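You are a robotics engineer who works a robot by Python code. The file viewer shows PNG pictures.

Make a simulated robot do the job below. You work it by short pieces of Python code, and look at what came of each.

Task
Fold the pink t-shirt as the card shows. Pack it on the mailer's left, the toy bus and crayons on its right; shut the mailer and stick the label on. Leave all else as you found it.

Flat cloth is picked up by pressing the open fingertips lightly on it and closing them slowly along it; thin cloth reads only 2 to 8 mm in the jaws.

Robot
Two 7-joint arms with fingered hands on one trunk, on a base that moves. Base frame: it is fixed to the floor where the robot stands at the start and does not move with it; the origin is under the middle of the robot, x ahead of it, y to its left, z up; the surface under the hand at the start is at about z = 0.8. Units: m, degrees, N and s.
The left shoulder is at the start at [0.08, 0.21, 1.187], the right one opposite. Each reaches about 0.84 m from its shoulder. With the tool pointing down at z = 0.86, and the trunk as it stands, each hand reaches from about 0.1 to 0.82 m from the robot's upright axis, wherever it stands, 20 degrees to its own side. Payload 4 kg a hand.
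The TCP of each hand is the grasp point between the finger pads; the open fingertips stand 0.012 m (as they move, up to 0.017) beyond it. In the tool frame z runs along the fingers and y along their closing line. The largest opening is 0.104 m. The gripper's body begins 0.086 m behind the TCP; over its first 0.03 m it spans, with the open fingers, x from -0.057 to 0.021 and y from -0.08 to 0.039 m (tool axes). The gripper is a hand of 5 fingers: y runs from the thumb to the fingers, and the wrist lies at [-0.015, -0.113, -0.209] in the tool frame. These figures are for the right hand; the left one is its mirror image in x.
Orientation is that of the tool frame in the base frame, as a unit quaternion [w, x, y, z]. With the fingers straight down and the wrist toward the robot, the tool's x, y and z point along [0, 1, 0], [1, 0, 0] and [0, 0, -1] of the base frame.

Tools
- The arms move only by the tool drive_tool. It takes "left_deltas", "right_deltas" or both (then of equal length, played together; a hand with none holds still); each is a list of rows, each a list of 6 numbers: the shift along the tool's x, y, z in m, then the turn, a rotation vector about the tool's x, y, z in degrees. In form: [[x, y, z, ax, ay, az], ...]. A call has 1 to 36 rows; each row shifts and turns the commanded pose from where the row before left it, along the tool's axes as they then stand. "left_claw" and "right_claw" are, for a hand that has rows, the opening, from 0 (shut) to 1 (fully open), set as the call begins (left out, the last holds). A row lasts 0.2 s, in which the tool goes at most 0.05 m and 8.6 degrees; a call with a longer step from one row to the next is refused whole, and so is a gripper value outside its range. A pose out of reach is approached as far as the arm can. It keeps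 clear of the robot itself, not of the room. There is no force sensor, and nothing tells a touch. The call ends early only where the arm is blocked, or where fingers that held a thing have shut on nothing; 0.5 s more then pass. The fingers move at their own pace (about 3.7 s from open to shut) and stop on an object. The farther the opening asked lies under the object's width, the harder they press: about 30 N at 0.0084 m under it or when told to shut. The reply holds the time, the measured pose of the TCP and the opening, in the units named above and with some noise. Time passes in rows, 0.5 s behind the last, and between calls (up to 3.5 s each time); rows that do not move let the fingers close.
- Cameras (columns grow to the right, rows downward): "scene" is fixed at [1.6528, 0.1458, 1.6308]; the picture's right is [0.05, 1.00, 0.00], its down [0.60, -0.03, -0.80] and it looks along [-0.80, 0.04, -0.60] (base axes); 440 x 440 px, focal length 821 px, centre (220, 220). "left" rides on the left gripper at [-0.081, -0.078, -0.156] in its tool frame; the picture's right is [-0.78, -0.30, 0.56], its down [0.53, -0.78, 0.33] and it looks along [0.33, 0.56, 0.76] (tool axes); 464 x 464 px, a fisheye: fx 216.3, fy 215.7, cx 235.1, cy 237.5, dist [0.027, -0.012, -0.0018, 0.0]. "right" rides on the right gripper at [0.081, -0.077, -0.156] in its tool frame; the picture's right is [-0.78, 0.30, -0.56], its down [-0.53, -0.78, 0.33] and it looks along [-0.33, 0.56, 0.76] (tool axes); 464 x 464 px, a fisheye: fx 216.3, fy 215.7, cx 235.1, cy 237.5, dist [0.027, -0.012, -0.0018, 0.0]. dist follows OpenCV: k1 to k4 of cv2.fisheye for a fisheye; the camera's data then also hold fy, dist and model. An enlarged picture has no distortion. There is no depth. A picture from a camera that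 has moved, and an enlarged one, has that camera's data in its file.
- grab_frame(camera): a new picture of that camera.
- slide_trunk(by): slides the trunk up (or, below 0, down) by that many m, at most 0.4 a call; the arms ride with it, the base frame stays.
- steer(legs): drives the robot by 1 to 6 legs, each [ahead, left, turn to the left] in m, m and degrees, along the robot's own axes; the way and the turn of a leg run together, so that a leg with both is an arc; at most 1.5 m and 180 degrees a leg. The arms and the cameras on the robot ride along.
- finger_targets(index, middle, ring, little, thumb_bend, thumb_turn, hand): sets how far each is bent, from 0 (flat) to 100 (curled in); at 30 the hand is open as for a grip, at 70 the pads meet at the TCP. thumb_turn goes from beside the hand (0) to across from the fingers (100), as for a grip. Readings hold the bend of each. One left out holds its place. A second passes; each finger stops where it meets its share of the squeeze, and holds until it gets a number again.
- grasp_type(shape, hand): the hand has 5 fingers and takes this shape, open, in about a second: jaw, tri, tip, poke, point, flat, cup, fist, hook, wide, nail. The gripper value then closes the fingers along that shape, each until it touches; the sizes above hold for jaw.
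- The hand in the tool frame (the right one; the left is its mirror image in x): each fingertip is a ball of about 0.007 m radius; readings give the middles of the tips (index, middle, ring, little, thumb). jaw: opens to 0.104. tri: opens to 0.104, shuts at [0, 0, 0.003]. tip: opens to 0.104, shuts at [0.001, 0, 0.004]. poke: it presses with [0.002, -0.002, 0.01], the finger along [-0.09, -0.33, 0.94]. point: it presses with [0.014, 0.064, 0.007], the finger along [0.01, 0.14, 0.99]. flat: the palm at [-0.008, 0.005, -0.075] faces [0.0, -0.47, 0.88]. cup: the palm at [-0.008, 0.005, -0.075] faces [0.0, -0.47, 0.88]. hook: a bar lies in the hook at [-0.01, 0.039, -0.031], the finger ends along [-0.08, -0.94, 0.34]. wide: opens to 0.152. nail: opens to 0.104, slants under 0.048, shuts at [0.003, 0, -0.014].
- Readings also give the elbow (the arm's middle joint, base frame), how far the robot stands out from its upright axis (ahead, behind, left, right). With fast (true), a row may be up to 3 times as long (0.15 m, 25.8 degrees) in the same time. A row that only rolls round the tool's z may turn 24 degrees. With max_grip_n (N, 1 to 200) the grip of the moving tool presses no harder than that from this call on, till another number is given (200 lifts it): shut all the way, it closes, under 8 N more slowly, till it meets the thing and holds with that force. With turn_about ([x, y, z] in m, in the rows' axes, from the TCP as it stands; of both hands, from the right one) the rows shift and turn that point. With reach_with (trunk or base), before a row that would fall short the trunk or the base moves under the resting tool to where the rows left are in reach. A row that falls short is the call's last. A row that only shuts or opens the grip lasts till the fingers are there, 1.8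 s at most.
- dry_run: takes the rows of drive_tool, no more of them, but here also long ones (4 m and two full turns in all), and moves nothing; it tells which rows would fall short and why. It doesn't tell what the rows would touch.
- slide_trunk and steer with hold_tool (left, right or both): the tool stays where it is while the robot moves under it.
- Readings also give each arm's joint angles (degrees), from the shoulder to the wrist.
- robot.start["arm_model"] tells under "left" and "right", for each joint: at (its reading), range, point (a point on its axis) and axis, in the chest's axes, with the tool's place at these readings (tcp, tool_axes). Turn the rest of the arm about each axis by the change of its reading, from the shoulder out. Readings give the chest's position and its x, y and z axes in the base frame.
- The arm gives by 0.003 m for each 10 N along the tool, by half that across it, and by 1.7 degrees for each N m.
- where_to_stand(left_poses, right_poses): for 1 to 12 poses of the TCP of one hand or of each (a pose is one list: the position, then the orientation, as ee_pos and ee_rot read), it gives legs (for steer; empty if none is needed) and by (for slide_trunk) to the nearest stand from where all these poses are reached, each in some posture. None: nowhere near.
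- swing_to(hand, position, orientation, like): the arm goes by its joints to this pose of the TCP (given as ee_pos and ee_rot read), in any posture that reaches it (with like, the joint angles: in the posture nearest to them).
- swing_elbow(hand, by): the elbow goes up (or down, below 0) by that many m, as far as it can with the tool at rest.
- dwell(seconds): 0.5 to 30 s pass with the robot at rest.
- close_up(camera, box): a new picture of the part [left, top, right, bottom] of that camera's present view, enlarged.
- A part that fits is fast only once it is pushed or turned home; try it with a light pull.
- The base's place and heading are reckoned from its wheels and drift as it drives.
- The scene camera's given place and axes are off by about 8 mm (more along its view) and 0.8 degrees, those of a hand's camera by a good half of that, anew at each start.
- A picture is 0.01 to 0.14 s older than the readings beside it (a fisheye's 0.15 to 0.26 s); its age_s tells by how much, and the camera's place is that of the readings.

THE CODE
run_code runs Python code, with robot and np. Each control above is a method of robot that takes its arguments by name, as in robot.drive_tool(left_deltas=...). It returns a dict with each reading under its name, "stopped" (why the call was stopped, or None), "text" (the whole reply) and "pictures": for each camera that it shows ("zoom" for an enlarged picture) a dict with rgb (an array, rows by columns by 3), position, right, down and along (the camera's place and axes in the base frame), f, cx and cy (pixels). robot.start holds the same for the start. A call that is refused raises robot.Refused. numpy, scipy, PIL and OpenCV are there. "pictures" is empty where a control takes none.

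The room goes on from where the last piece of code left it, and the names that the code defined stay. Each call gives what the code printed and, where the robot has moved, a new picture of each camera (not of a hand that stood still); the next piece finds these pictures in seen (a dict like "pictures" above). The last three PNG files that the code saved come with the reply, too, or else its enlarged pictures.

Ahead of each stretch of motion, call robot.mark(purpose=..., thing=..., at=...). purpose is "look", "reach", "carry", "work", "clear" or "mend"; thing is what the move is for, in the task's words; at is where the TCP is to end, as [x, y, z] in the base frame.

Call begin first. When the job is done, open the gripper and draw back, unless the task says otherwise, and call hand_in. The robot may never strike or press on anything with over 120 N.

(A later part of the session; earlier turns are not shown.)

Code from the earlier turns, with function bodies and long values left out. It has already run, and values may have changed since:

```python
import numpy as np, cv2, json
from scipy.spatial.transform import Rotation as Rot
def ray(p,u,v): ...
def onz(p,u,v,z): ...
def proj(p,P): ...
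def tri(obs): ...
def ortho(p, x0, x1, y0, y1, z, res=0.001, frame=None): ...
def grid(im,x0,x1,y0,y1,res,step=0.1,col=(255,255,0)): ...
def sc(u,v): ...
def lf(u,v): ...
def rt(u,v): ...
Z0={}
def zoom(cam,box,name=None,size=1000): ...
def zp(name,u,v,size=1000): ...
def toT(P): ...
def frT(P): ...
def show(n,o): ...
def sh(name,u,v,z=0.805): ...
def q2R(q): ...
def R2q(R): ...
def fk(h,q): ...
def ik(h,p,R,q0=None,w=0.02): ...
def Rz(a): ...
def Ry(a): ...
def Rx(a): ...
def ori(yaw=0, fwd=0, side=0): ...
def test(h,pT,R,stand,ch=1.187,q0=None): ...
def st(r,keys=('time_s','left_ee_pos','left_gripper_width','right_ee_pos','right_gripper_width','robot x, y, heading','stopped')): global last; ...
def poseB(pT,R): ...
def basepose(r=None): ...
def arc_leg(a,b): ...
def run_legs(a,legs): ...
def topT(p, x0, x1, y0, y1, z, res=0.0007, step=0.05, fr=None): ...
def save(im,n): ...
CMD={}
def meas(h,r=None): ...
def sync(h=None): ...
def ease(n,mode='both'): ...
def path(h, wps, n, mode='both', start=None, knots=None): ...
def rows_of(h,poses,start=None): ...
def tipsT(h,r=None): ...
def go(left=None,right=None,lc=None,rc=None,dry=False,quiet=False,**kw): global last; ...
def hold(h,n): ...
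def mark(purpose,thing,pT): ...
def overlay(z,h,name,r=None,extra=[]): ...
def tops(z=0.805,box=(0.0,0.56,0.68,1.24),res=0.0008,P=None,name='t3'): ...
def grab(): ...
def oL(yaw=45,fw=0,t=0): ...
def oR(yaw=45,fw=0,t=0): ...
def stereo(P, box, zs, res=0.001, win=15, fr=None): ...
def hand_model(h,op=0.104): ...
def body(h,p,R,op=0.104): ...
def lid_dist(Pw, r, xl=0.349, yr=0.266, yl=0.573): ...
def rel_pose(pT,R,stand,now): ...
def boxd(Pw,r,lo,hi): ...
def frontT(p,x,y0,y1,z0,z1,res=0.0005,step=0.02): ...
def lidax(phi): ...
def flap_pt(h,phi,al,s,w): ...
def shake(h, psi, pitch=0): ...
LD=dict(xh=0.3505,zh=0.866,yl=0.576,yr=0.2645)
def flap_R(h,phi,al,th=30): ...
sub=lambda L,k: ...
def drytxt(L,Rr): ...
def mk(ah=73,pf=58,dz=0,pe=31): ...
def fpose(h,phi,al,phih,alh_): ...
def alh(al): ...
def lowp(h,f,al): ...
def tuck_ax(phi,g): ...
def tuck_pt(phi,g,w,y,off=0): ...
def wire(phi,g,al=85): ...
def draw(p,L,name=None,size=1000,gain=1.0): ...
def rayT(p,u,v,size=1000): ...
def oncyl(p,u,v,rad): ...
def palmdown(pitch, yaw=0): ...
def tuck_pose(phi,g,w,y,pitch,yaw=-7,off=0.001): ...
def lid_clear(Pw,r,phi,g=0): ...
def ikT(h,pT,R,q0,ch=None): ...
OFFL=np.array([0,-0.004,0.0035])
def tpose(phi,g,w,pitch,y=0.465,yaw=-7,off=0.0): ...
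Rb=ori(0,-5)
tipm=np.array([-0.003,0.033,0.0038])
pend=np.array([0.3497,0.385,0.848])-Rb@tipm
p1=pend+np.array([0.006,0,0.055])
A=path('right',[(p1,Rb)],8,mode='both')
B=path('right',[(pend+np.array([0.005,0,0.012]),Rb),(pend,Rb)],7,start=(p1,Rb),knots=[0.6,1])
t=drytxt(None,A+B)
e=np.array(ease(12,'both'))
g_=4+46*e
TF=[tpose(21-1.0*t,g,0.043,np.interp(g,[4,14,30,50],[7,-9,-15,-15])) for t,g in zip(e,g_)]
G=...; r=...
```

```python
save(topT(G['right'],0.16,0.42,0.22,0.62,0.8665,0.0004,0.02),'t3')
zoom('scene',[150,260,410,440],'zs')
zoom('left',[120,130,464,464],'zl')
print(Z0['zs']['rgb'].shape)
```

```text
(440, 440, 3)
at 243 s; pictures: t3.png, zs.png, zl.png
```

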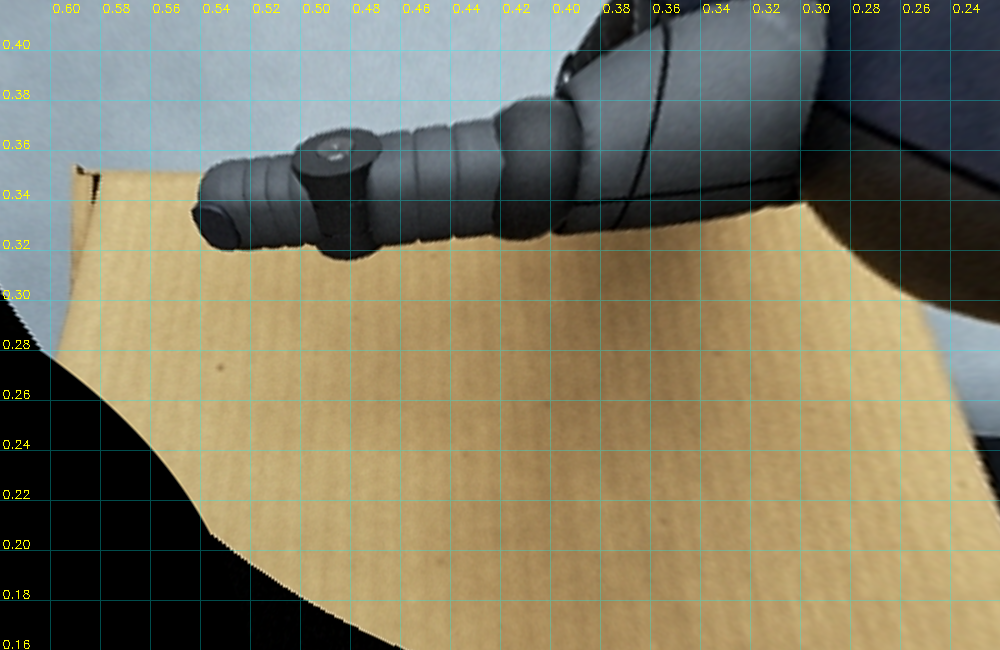

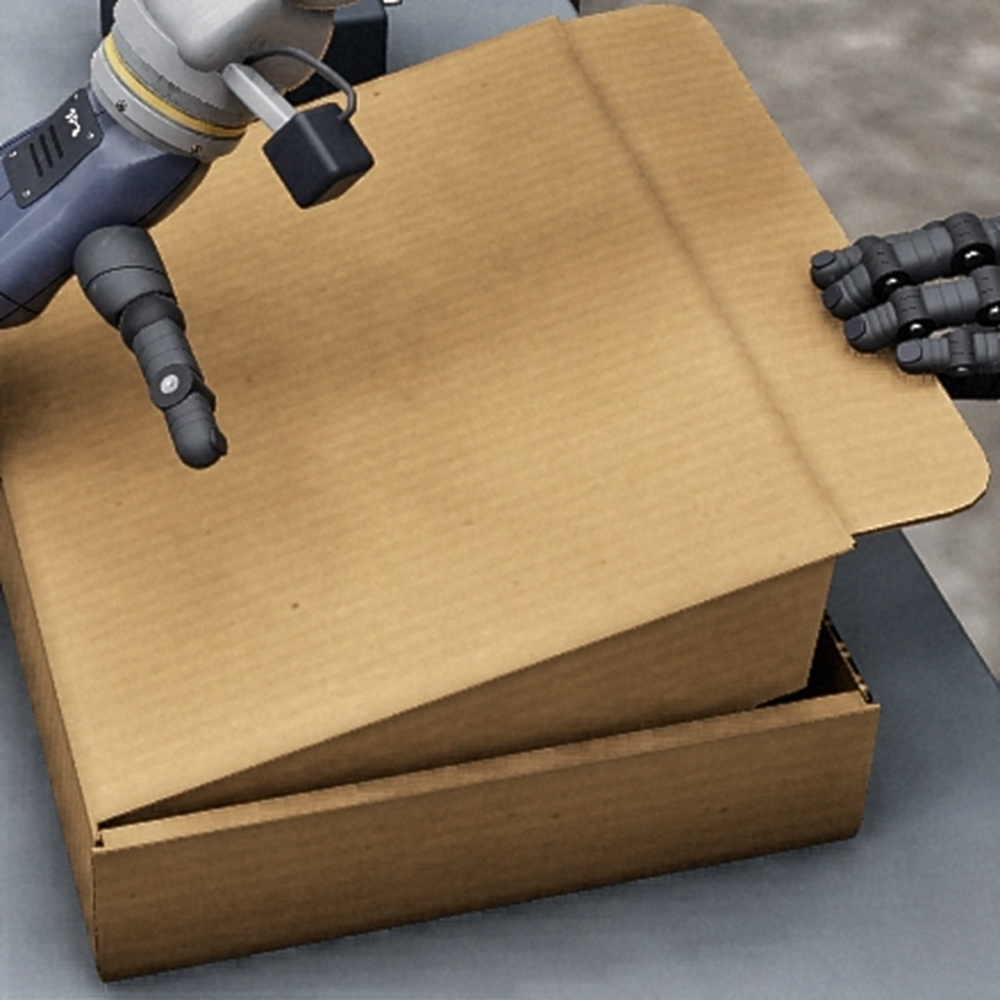

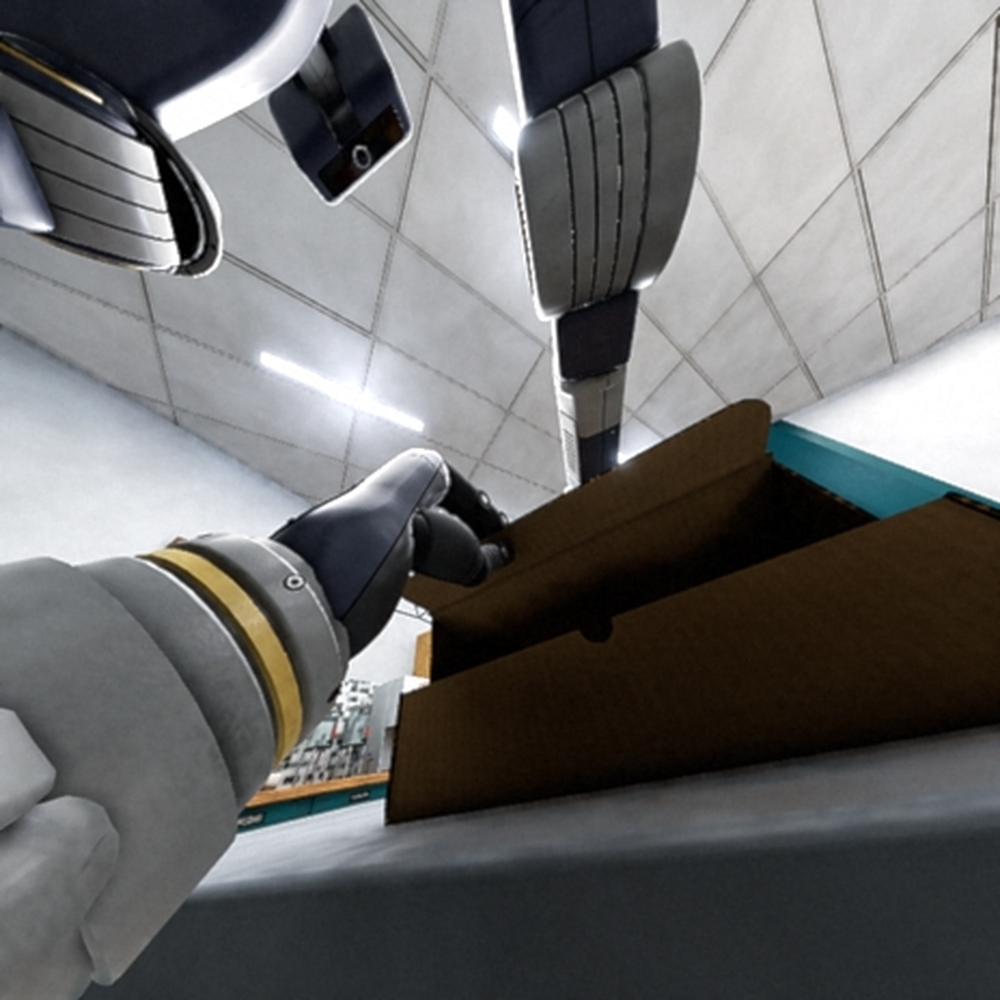

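```python
e=np.array(ease(6,'both'))
TF=[tpose(20+1.3*t,50+19*t,0.043,-15) for t in e]
t=drytxt(TF,None); print(t)
if t.startswith('every'):
    mark('work',"mailer's tuck flap",TF[-1][0])
    r=go(TF,None,lc=0,max_grip_n=30)
    print(tipsT('left').round(4),r['left_joint angles'],'right err',(meas('right')[0]-CMD['right'][0])*1000,r['right_bend'])
    zoom('scene',[260,200,440,380],'zs')
```

```text
every row is in reach
left at [0.0604 0.4682 0.93  ] err mm [-7.8  2.6 -0.1] deg 0.6 w 0.0 bend [70.0, 71.0, 71.0, 70.0, 67.0, 100.0]
[[0.0628 0.4619 0.9337]
 [0.0627 0.4781 0.9356]
 [0.0631 0.4957 0.9344]
 [0.0534 0.5135 0.9339]
 [0.0638 0.4678 0.9228]] [-51.4, -3.0, 19.0, 65.0, -164.2, -83.1, 157.5] right err [ 6.5172 -3.6977  4.1383] [49.0, 49.0, 50.0, 49.0, 29.0, 1.0]
at 245 s; pictures: scene, right, left, zs.png
```

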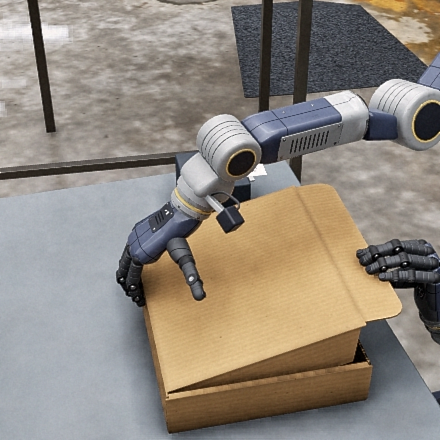

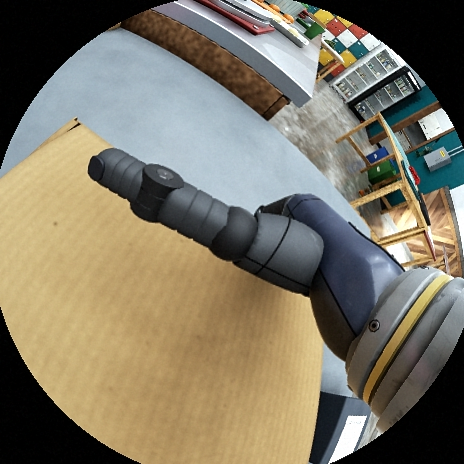

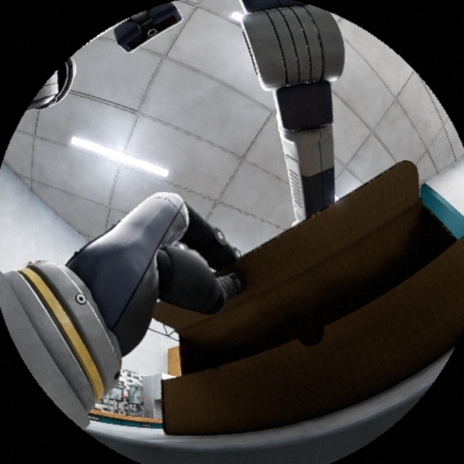

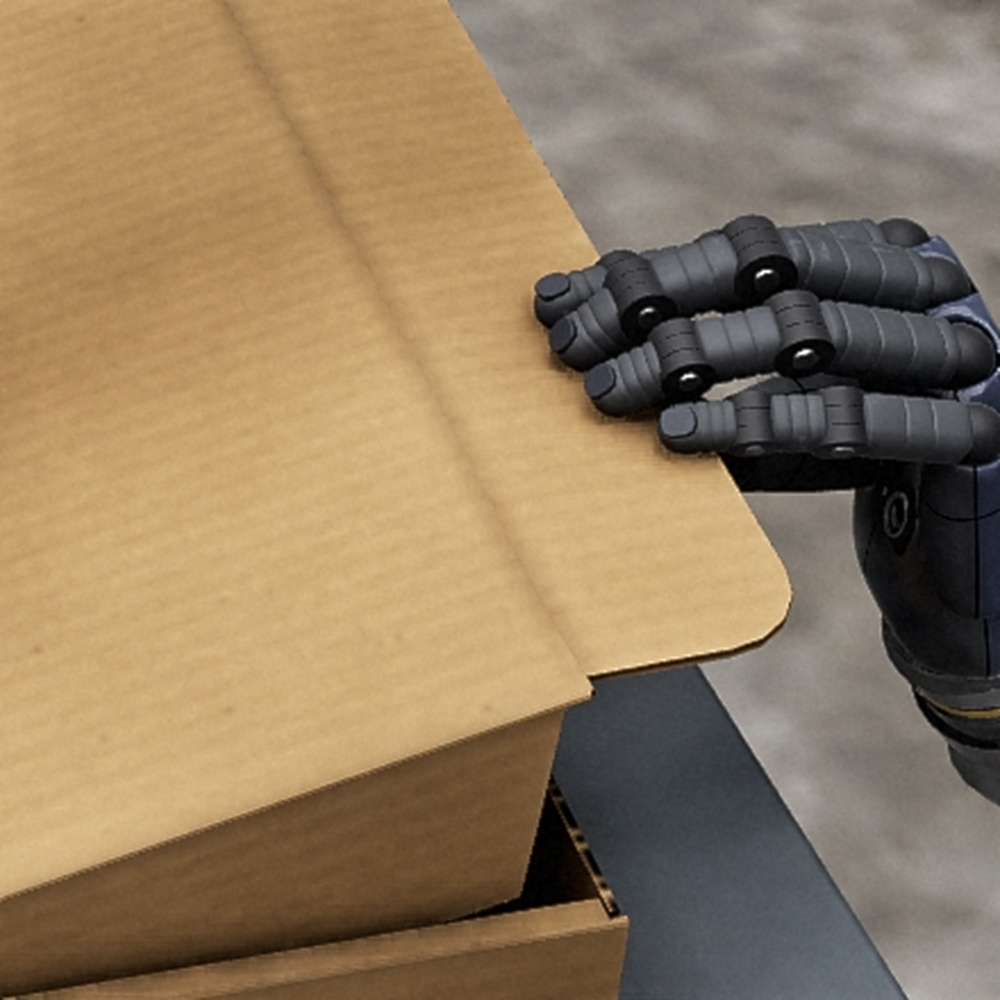

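```python
def tpol(rad,pol,pitch,y,yaw):
    R=palmdown(pitch,yaw); a=np.radians(pol)
    return (np.array([LD['xh']-rad*np.cos(a),y,LD['zh']+rad*np.sin(a)])-R@OFFL,R)
P=CMD['left'][0]+CMD['left'][1]@OFFL; rad0=np.hypot(LD['xh']-P[0],P[2]-LD['zh']); pol0=np.degrees(np.arctan2(P[2]-LD['zh'],LD['xh']-P[0])); print(rad0,pol0)
e=np.array(ease(8,'both'))
for pt,yw in ((-24,0),(-21,-2),(-18,-4),(-15,-7)):
    TF=[tpol(rad0-0.011*t,pol0+(18-pol0)*min(1,1.4*t),-15+(pt+15)*min(1,1.4*t),0.465-0.005*t,-7+(yw+7)*min(1,1.4*t)) for t in e]
    t=drytxt(TF,None); c=min(boxd(*body('left',p,R,0.0),(0.008,0,0.7),(1,1,0.8005)).min() for p,R in TF); print(pt,yw,t,c)
    if t.startswith('every') and c>0.015: break
if t.startswith('every'):
    mark('work',"mailer's tuck flap",TF[-1][0])
    r=go(TF,None)
    print(tipsT('left').round(4),r['left_joint angles'],'right err',(meas('right')[0]-CMD['right'][0])*1000,r['right_bend'])
    zoom('scene',[260,200,440,380],'zs')
```

```text
0.27436258632909355 12.886438727470502
-24 0 left hand would fall short: row 3, 4, 5, 8 (row 3: joint 1, 5 at its end (1 is at the shoulder); short by 0.006 m and 2.0 degrees; another posture of the arm reaches the last pose; with reach_with the robot looks for a place from which the rows are in reach) 0.004981538364504136
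-21 -2 left hand would fall short: row 3, 4, 5 (row 3: joint 1, 5 at its end (1 is at the shoulder); short by 0.005 m and 1.0 degrees; another posture of the arm reaches the last pose; with reach_with the robot looks for a place from which the rows are in reach) 0.013240319853775162
-18 -4 left hand would fall short: row 3, 4, 5 (row 3: joint 1, 5 at its end (1 is at the shoulder); short by 0.004 m and 1.0 degrees; another posture of the arm reaches the last pose; with reach_with the robot looks for a place from which the rows are in reach) 0.021362793122833276
-15 -7 every row is in reach 0.02894539007022886
left at [0.0747 0.4637 0.9504] err mm [-10.4   3.2   0.1] deg 1.2 w 0.0 bend [69.0, 70.0, 70.0, 68.0, 68.0, 100.0]
[[0.0773 0.4579 0.9565]
 [0.0784 0.4726 0.956 ]
 [0.0773 0.4913 0.9566]
 [0.0686 0.5102 0.9556]
 [0.0775 0.4638 0.9444]] [-106.3, -3.3, 71.4, 66.9, -160.9, -80.7, 154.9] right err [ 8.2949 -5.9158  4.4383] [48.0, 48.0, 49.0, 49.0, 29.0, 1.0]
at 248 s; pictures: scene, left, zs.png
```

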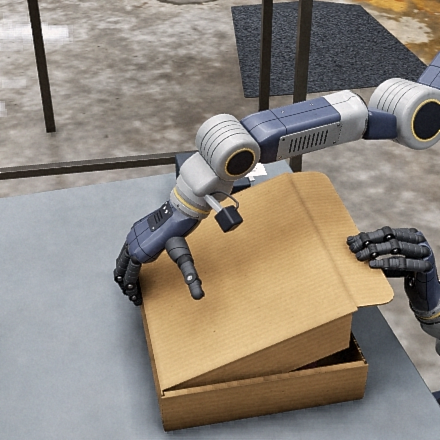

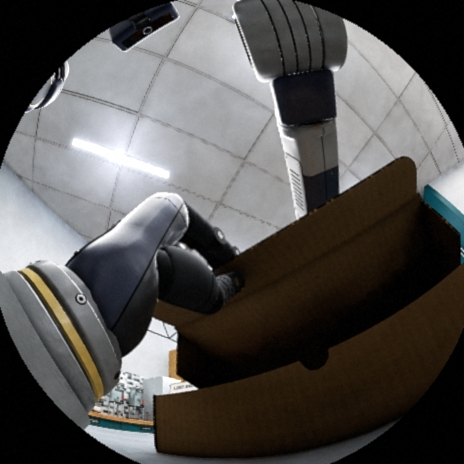

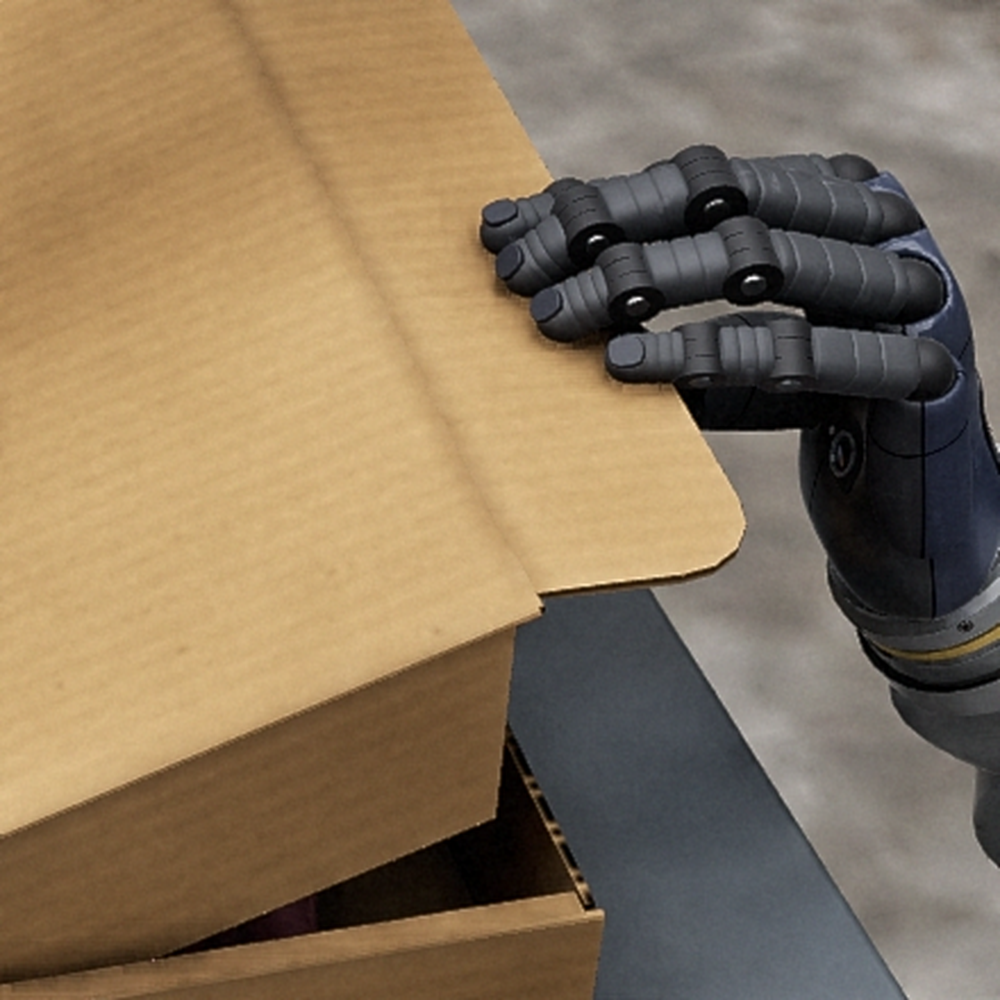

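```python
print(toT(last['left_elbow']))
def curpol():
    P=CMD['left'][0]+CMD['left'][1]@OFFL; return np.hypot(LD['xh']-P[0],P[2]-LD['zh']),np.degrees(np.arctan2(P[2]-LD['zh'],LD['xh']-P[0]))
rad0,pol0=curpol(); e=np.array(ease(6,'both'))
TF=[tpol(rad0-0.011*t,pol0-1.5*t,-15+1*t,0.460-0.002*t,-7) for t in e]
t=drytxt(TF,None); print(t)
if t.startswith('every'):
    mark('work',"mailer's tuck flap",TF[-1][0])
    r=go(TF,None)
    print(tipsT('left').round(4),r['left_joint angles'],toT(r['left_elbow']),'right err',(meas('right')[0]-CMD['right'][0])*1000,r['right_bend'])
    zoom('scene',[260,200,440,380],'zs')
```

```text
[-0.3277  0.6565  0.889 ]
left hand would fall short: row 3, 5 (row 3: joint 1, 5 at its end (1 is at the shoulder); short by 0.005 m and 0.0 degrees; another posture of the arm reaches the last pose; with reach_with the robot looks for a place from which the rows are in reach)
at 248 s; pictures: scene
```

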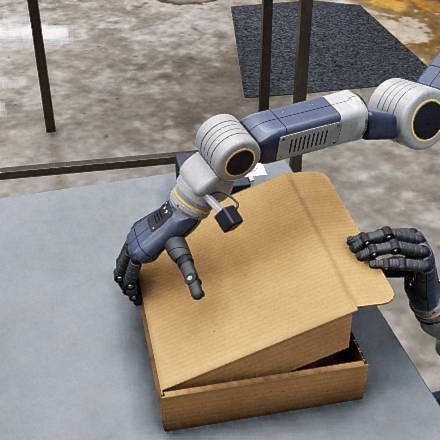

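```python
for dpol,pt,yw in ((0,-15,-7),(0,-12,-7),(-1,-10,-7),(0,-12,-2),(0,-15,0),(-1,-10,0),(0,-8,-3),(0,-12,-12)):
    TF=[tpol(rad0-0.011*t,pol0+dpol*t,-15+(pt+15)*t,0.460-0.002*t,-7+(yw+7)*t) for t in e]
    print(dpol,pt,yw,drytxt(TF,None)[:120])
```

```text
0 -15 -7 every row is in reach
0 -12 -7 every row is in reach
-1 -10 -7 every row is in reach
0 -12 -2 every row is in reach
0 -15 0 every row is in reach
-1 -10 0 every row is in reach
0 -8 -3 every row is in reach
0 -12 -12 every row is in reach
at 248 s; pictures: scene
```

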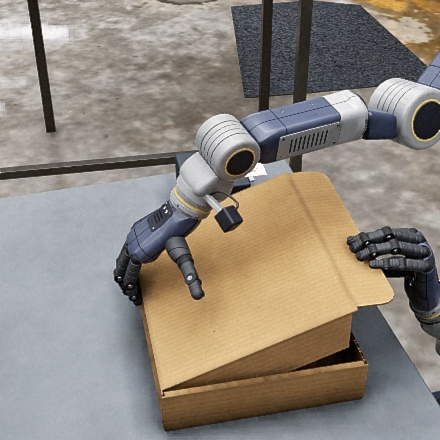

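```python
TF=[tpol(rad0-0.011*t,pol0,-15+1*t,0.460-0.002*t,-7+t) for t in e]
t=drytxt(TF,None); print(t)
if t.startswith('every'):
    mark('work',"mailer's tuck flap",TF[-1][0])
    r=go(TF,None)
    print(tipsT('left').round(4),r['left_joint angles'],toT(r['left_elbow']),'right err',(meas('right')[0]-CMD['right'][0])*1000,r['right_bend'])
    zoom('scene',[260,200,440,380],'zs')
```

```text
left hand would fall short: row 3, 5 (row 3: joint 1, 5 at its end (1 is at the shoulder); short by 0.005 m and 0.0 degrees; another posture of the arm reaches the last pose; with reach_with the robot looks for a place from which the rows are in reach)
at 248 s; pictures: scene
```

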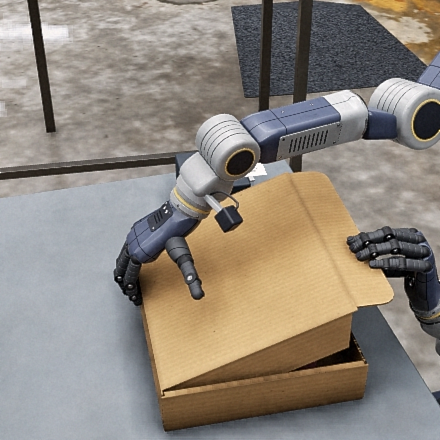

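```python
TF=[tpol(rad0-0.011*t,pol0,-15+3*t,0.460-0.002*t,-7) for t in e]
t=drytxt(TF,None); print(t)
if t.startswith('every'):
    mark('work',"mailer's tuck flap",TF[-1][0])
    r=go(TF,None)
    print(tipsT('left').round(4),r['left_joint angles'],toT(r['left_elbow']),'right err',(meas('right')[0]-CMD['right'][0])*1000,r['right_bend'])
    zoom('scene',[260,200,440,380],'zs')
```

```text
every row is in reach
left at [0.0843 0.4626 0.9499] err mm [-11.4   4.1   2.7] deg 2.0 w 0.0 bend [69.0, 70.0, 70.0, 72.0, 68.0, 100.0]
[[0.0871 0.4568 0.9559]
 [0.0878 0.4716 0.9568]
 [0.0873 0.4902 0.9559]
 [0.0776 0.5071 0.9481]
 [0.0888 0.4638 0.9426]] [-105.7, -2.4, 72.7, 67.7, -161.5, -77.4, 156.0] [-0.3299  0.6508  0.889 ] right err [ 7.1552 -9.3539  4.1383] [49.0, 50.0, 51.0, 49.0, 29.0, 1.0]
at 250 s; pictures: scene, right, left, zs.png
```

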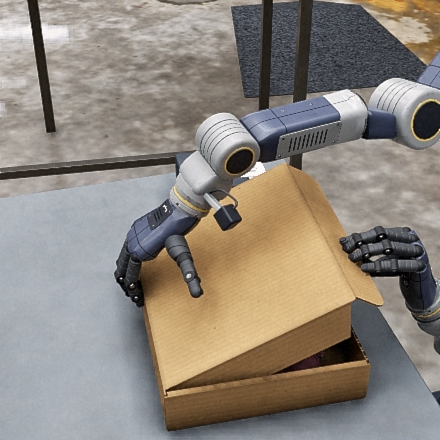

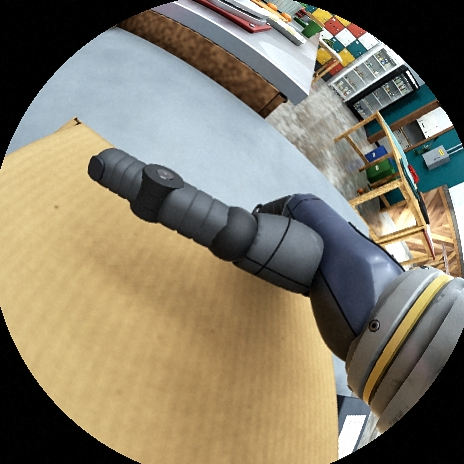

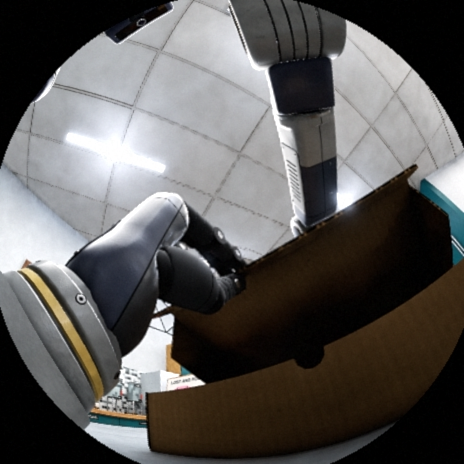

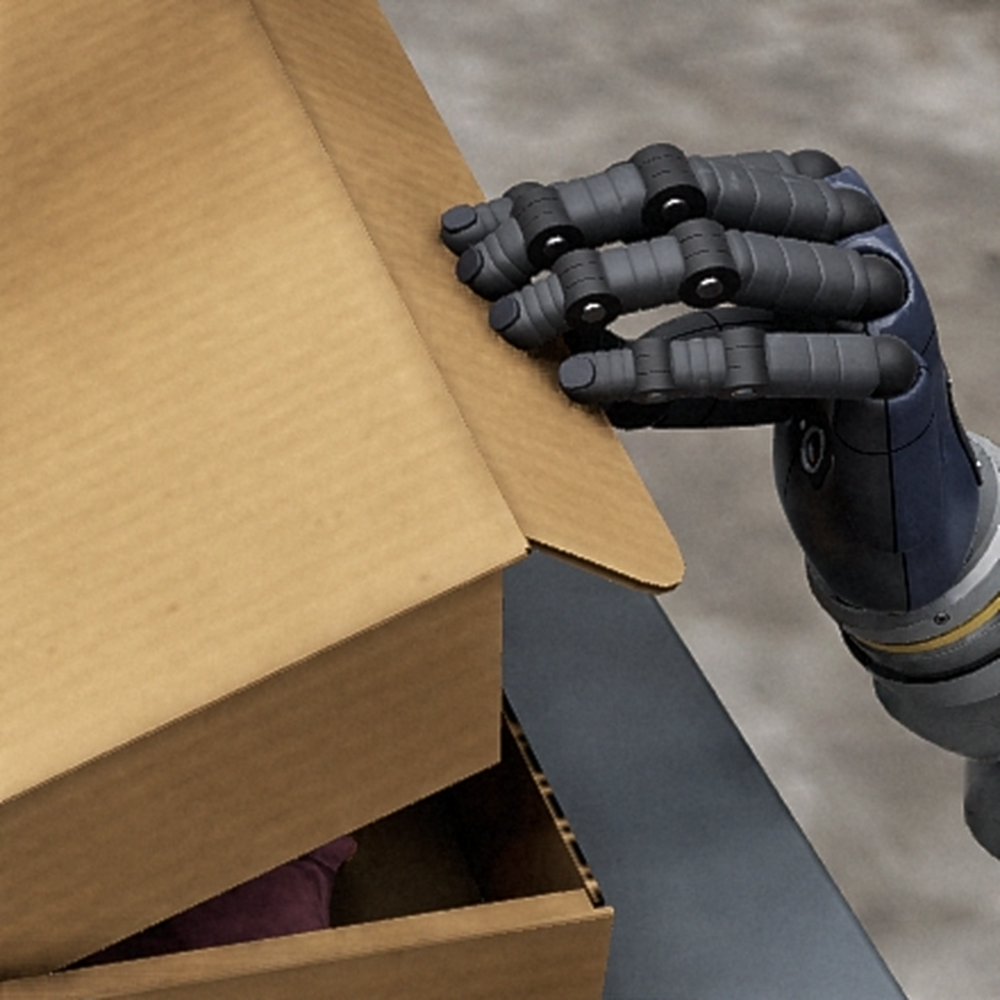

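```python
rad0,pol0=curpol(); e=np.array(ease(5,'both'))
for pt in (-12,-10,-8,-6,-4):
    TF=[tpol(rad0,pol0-2*t,-12+(pt+12)*t,0.458+0.002*t,-7) for t in e]
    t=drytxt(TF,None); print(pt,t[:100])
    if t.startswith('every'): break
if t.startswith('every'):
    mark('work',"mailer's tuck flap",TF[-1][0])
    r=go(TF,None,lc=0,max_grip_n=10)
    print(tipsT('left').round(4),r['left_joint angles'],toT(r['left_elbow']),'right err',(meas('right')[0]-CMD['right'][0])*1000,r['right_bend'])
    zoom('scene',[260,200,440,380],'zs')
    zoom('left',[165,200,305,340],'zl')
```

```text
-12 every row is in reach
left at [0.0825 0.4637 0.941 ] err mm [-10.7   3.2   2.3] deg 1.7 w 0.0 bend [67.0, 69.0, 70.0, 72.0, 67.0, 100.0]
[[0.0852 0.4563 0.9475]
 [0.0866 0.4759 0.9493]
 [0.0855 0.4913 0.947 ]
 [0.0753 0.5069 0.9395]
 [0.0865 0.465  0.9311]] [-105.5, -2.3, 72.3, 66.1, -161.5, -78.7, 156.5] [-0.3299  0.6508  0.888 ] right err [ 6.1406 -4.0266  3.9383] [50.0, 50.0, 50.0, 49.0, 29.0, 1.0]
at 251 s; pictures: scene, right, left, zs.png, zl.png
```

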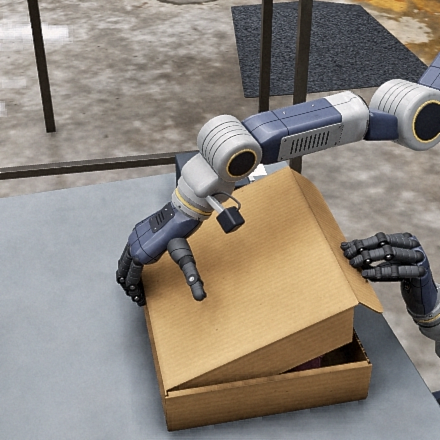

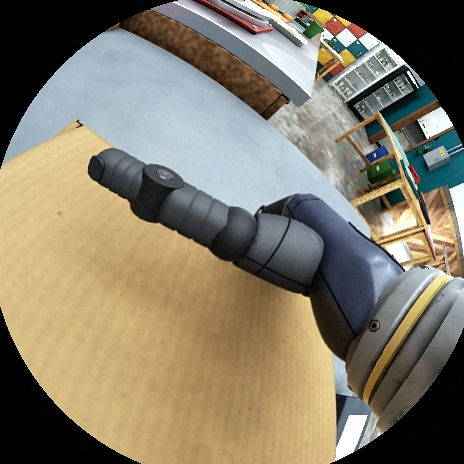

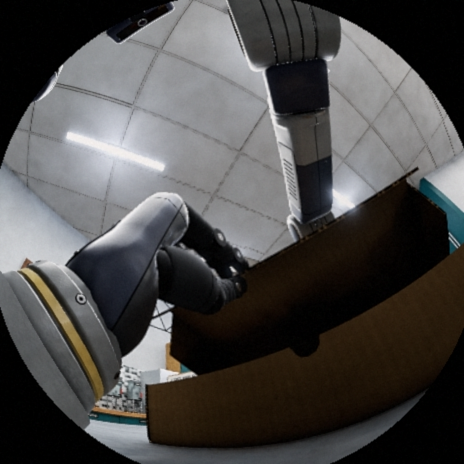

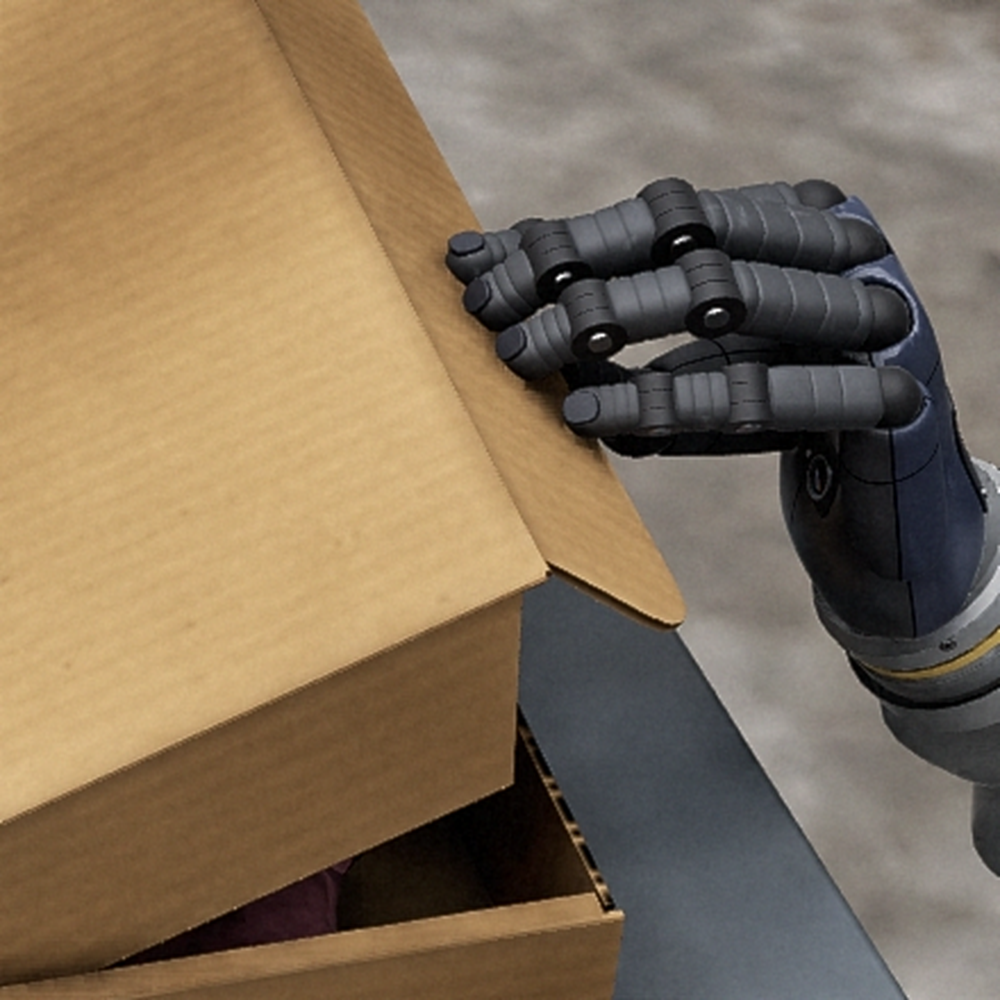

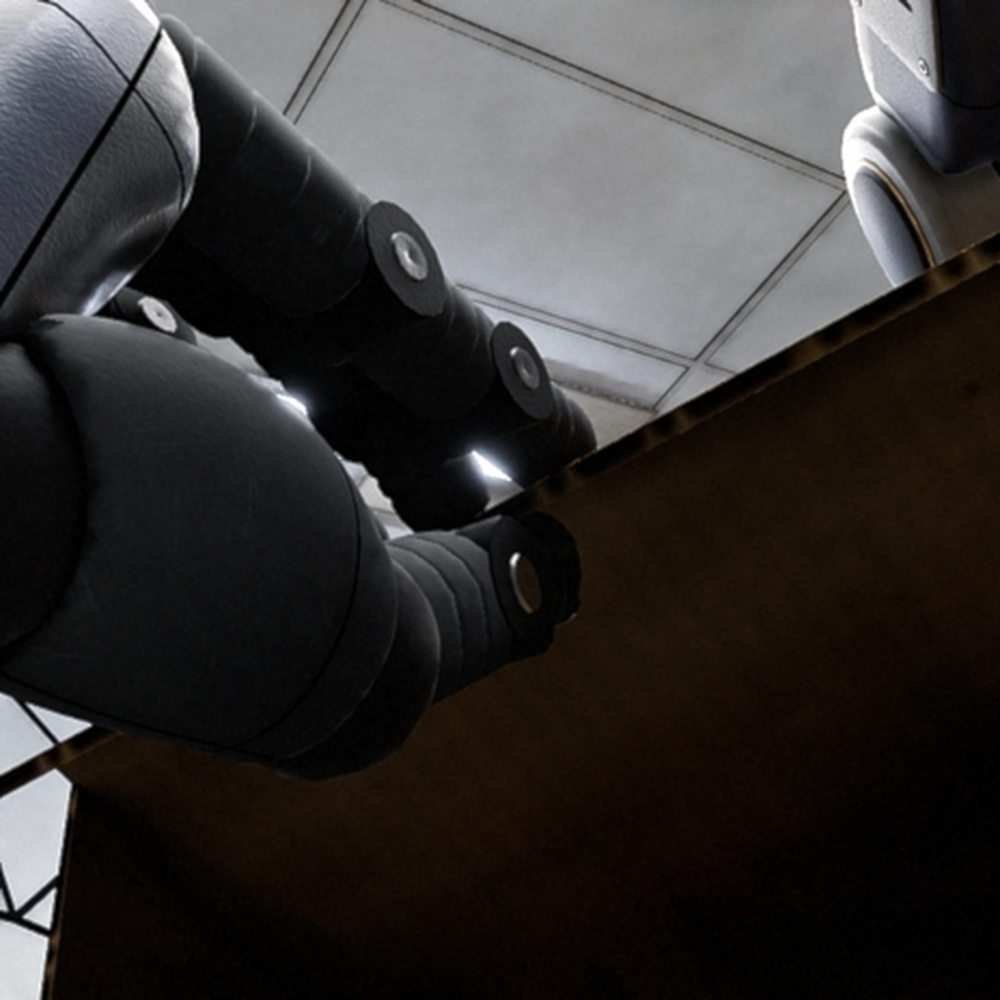

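```python
def prof(name,pts,y0=0.578):
    p=Z0[name]; o=[]
    for u,v in pts:
        c,d=rayT(p,u,v); P=c+d*(y0-c[1])/d[1]; o.append(P[[0,2]])
    return np.array(o)
def angs(name,a,b,c,d):
    # a,b on the lid's left edge (back to front); c,d on the tuck flap's left edge (crease to tip)
    o=prof(name,[a,b,c,d]); f=lambda v:np.degrees(np.arctan2(v[1],-v[0]))
    ph=f(o[1]-o[0]); t=f(o[3]-o[2]); print('phi %.1f flap %.1f gamma %.1f'%(ph,t,ph-t),'crease',o[1].round(4))
angs('zs',(0,823),(548,574),(553,563),(655,619))
rad0,pol0=curpol(); e=np.array(ease(6,'both'))
for pt in (-12,-10,-8,-6,-4):
    TF=[tpol(rad0-0.012*t,pol0-0.5*t,-12+(pt+12)*t,0.460,-7) for t in e]
    t=drytxt(TF,None); print(pt,t[:100])
    if t.startswith('every'): break
if t.startswith('every'):
    mark('work',"mailer's tuck flap",TF[-1][0])
    r=go(TF,None,lc=0,max_grip_n=8)
    print(tipsT('left').round(4),r['left_joint angles'],toT(r['left_elbow']),'right err',(meas('right')[0]-CMD['right'][0])*1000,r['right_bend'])
    zoom('scene',[260,200,440,380],'zs')
    zoom('left',[165,200,305,340],'zl')
```

```text
phi 19.5 flap -40.8 gamma 60.3 crease [0.1079 0.9463]
-12 every row is in reach
left at [0.0835 0.466  0.9384] err mm [-20.6   5.5   5. ] deg 1.8 w 0.0 bend [67.0, 69.0, 70.0, 72.0, 67.0, 100.0]
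[[0.086  0.4581 0.9432]
 [0.0872 0.4761 0.9459]
 [0.0863 0.4928 0.9441]
 [0.0762 0.5093 0.9367]
 [0.0894 0.4658 0.9274]] [-104.9, -1.2, 73.9, 65.2, -163.3, -78.9, 158.2] [-0.3314  0.644   0.888 ] right err [ 5.5939 -7.0796  4.3383] [49.0, 50.0, 50.0, 49.0, 29.0, 1.0]
at 253 s; pictures: scene, right, zs.png, zl.png
```

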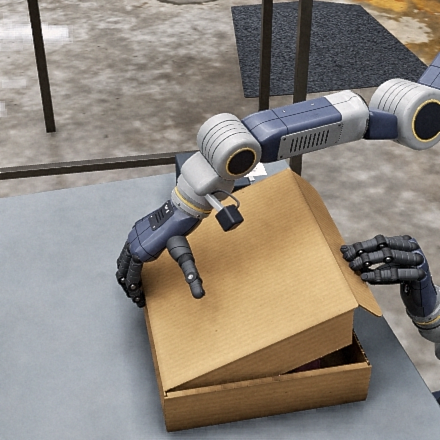

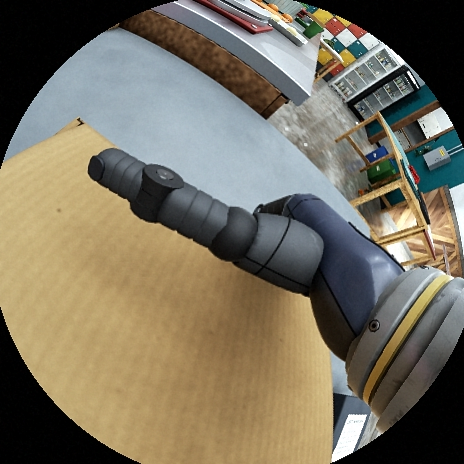

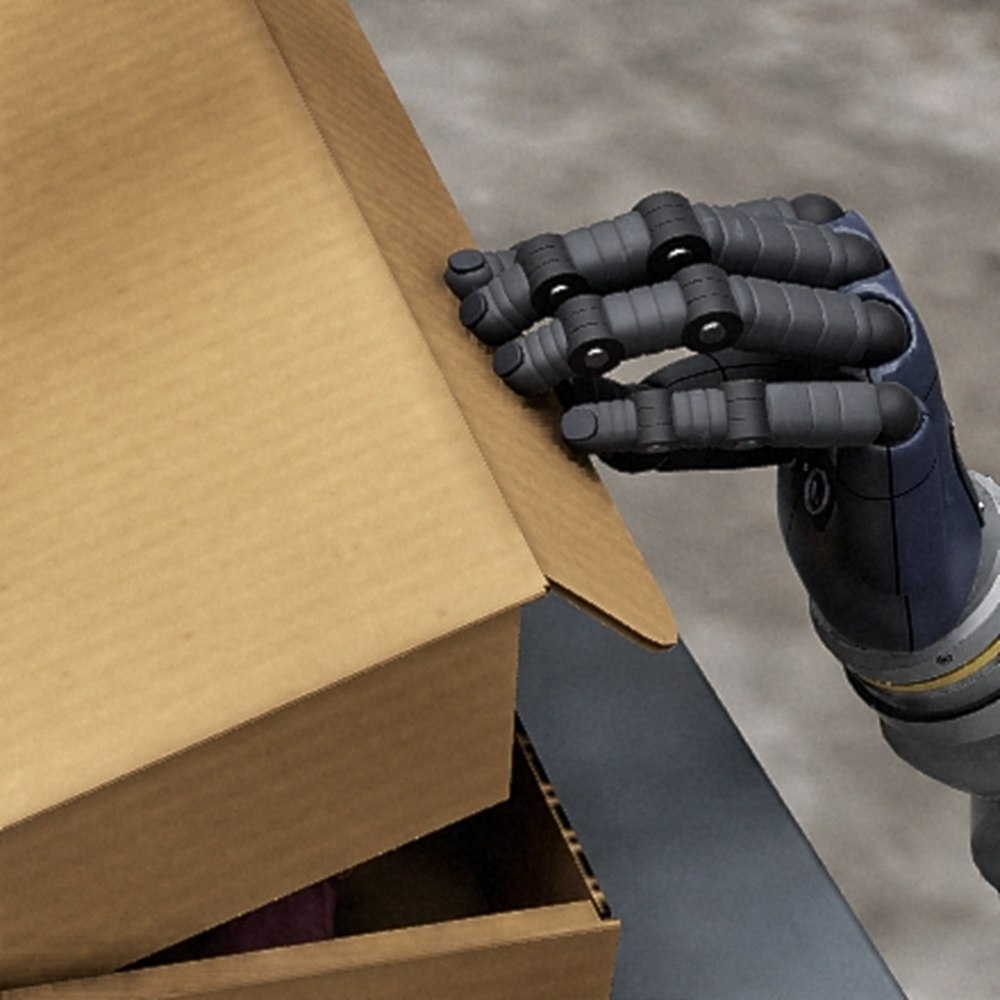

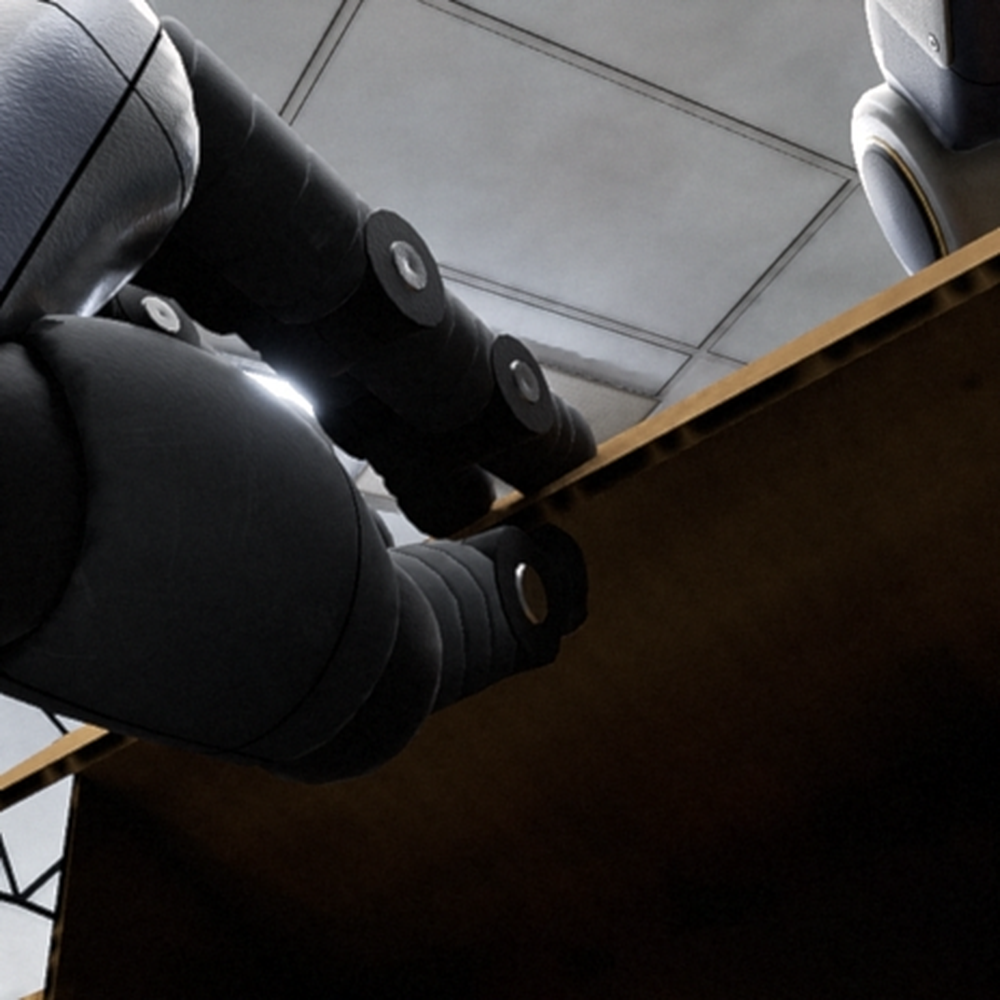

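```python
print(last['text'])
angs('zs',(0,830),(545,590),(551,578),(645,638))
r=robot.dry_run(left_deltas=[[0,0,0,0,0,0]]); print(r['text'])
t=np.array(r['left fingertips at the last pose, as now bent (base frame)']); print(toT(t)); print(tipsT('left')); print(CMD['left'][0]+np.array(last['left_fingertips'])@CMD['left'][1].T)
```

```text
time_s: 252.9
left_ee_pos: [0.8062, 0.3562, 0.9384]
left_ee_rot: [0.786, 0.617, 0.031, 0.034]
left_gripper_width: 0.0
left_shape: jaw
left_bend: [67.0, 69.0, 70.0, 72.0, 67.0, 100.0]
left_fingertips: [[-0.0076, 0.0038, 0.0044], [0.0104, 0.0068, 0.0042], [0.0269, 0.0058, 0.001], [0.0421, 0.0015, -0.0123], [0.0005, -0.0121, 0.0031]]
left_joint angles: [-104.9, -1.2, 73.9, 65.2, -163.3, -78.9, 158.2]
left_elbow: [0.894, 0.799, 0.888]
right_ee_pos: [0.7727, 0.1045, 0.859]
right_ee_rot: [-0.035, 0.994, 0.099, -0.004]
right_gripper_width: 0.1323
right_shape: fingers
right_bend: [49.0, 50.0, 50.0, 49.0, 29.0, 1.0]
right_fingertips: [[0.0085, 0.0343, 0.0042], [-0.0075, 0.0328, 0.0036], [-0.0269, 0.0338, 0.0004], [-0.0432, 0.0349, -0.0122], [0.1084, -0.0317, -0.0823]]
right_joint angles: [-19.9, 65.7, 13.7, 26.9, -21.5, -60.0, 16.4]
right_elbow: [0.614, 0.471, 1.047]
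left joints allow a turn about the tool's z of: [130.0, -20.0]
trunk travel left (down, up): [-0.563, 0.277]
robot x, y, heading: [0.6637, 0.8195, -78.1]
stands out: [0.79, 0.27, 0.3, 0.29]
chest position: [0.6596, 0.8145, 1.1879]
chest axes: [[0.2046, -0.9788, -0.0013], [0.9788, 0.2046, 0.0], [0.0002, -0.0013, 1.0]]
phi 18.5 flap -43.8 gamma 62.3 crease [0.1081 0.9416]
every row is in reach
left fingertips at the last pose, as now bent (base frame): [[0.799, 0.345, 0.94], [0.817, 0.348, 0.942], [0.833, 0.352, 0.941], [0.847, 0.365, 0.933], [0.808, 0.344, 0.924]]
[[0.093  0.4566 0.94  ]
 [0.0938 0.4749 0.942 ]
 [0.0932 0.4914 0.941 ]
 [0.0834 0.5078 0.933 ]
 [0.0958 0.4652 0.924 ]]
[[0.086  0.4581 0.9432]
 [0.0872 0.4761 0.9459]
 [0.0863 0.4928 0.9441]
 [0.0762 0.5093 0.9367]
 [0.0894 0.4658 0.9274]]
[[0.1067 0.4525 0.9381]
 [0.1081 0.4705 0.9409]
 [0.1072 0.4872 0.9393]
 [0.097  0.5038 0.9323]
 [0.1097 0.4603 0.9222]]
at 253 s; pictures: scene
```

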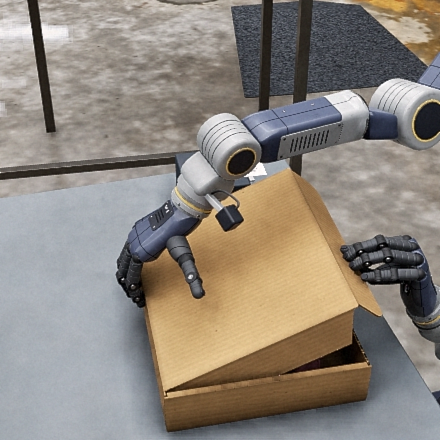

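```python
def getcmd(h):
    def tp(rows):
        r=robot.dry_run(**{h+'_deltas':rows}); return toT(np.array(r[h+' fingertips at the last pose, as now bent (base frame)'])).mean(0)
    t0=tp([[0,0,0,0,0,0]]); ax=[]
    for i in range(3):
        d=[0]*6; d[i]=0.5; a=tp([d]); d[i]=-0.5; b=tp([d]); ax.append(a-b)
    U,_,Vt=np.linalg.svd(np.array(ax).T); R=U@Vt
    return t0-R@np.array(last[h+'_fingertips']).mean(0),R
for h in ('left','right'):
    p,R=getcmd(h); print(h,p,CMD[h][0],meas(h)[0],np.degrees(Rot.from_matrix(R@CMD[h][1].T).as_rotvec()).round(2),np.degrees(Rot.from_matrix(R@meas(h)[1].T).as_rotvec()).round(2))
```

```text
left [0.0902 0.4648 0.9349] [0.1042 0.4605 0.9334] [0.0835 0.466  0.9384] [-0.22  0.01  0.06] [ 0.37  1.67 -0.21]
right [0.3168 0.3885 0.8554] [0.3172 0.388  0.8547] [0.3228 0.3809 0.859 ] [ 0.06 -0.11  0.06] [0.12 0.85 0.69]
at 253 s; pictures: scene
```

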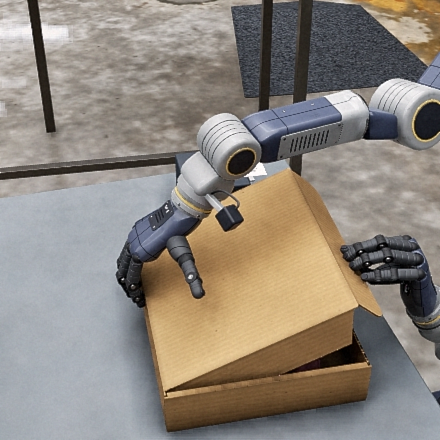

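```python
CMD['left']=getcmd('left')
TIP=np.array([0.001,0.005,0.0043]); XH=0.3515
def ball(phi,g,w,y=0.467): return tuck_pt(phi,g,w,y,0.0075)+np.array([XH-LD['xh'],0,0])
DEF=np.array([0.007,-0.0015,-0.0035])
def bpose(phi,g,w,pitch,yaw=-7,d=DEF):
    R=palmdown(pitch,yaw); return (ball(phi,g,w)+d-R@TIP,R)
print(bpose(20.8,62,0.0275,-12)[0]-CMD['left'][0])
e=np.array(ease(6,'both'))
TF=[bpose(20.8-1.0*t,62+20*t,0.0275-0.003*t,-12+11*min(1,1.3*t)) for t in e]
t=drytxt(TF+[bpose(17,95,0.022,6),bpose(10,99,0.021,10)],None); print(t, TF[-1][0])
if t.startswith('every'):
    mark('work',"mailer's tuck flap",TF[-1][0])
    r=go(TF,None)
    print(tipsT('left').round(4),r['left_joint angles'],toT(r['left_elbow']),'right err',(meas('right')[0]-CMD['right'][0])*1000,r['right_bend'])
    print('aim',getcmd('left')[0],CMD['left'][0])
    zoom('scene',[260,200,440,380],'zs')
    zoom('left',[165,200,305,340],'zl')
```

```text
[0.     0.0001 0.0002]
every row is in reach [0.0953 0.465  0.926 ]
left at [0.0853 0.4684 0.9326] err mm [-9.9  3.4  6.6] deg 2.3 w 0.0006 bend [68.0, 70.0, 71.0, 72.0, 68.0, 100.0]
[[0.088  0.4608 0.9359]
 [0.0903 0.4783 0.9396]
 [0.0882 0.4955 0.9375]
 [0.0779 0.5116 0.9332]
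 [0.0903 0.4696 0.916 ]] [-94.4, -11.5, 49.4, 76.4, -142.3, -69.6, 144.5] [-0.3254  0.701   0.897 ] right err [ 7.4122 -4.2969  4.8383] [47.0, 48.0, 49.0, 49.0, 29.0, 1.0]
aim [0.0956 0.4649 0.9259] [0.0953 0.465  0.926 ]
at 255 s; pictures: scene, right, left, zs.png, zl.png
```

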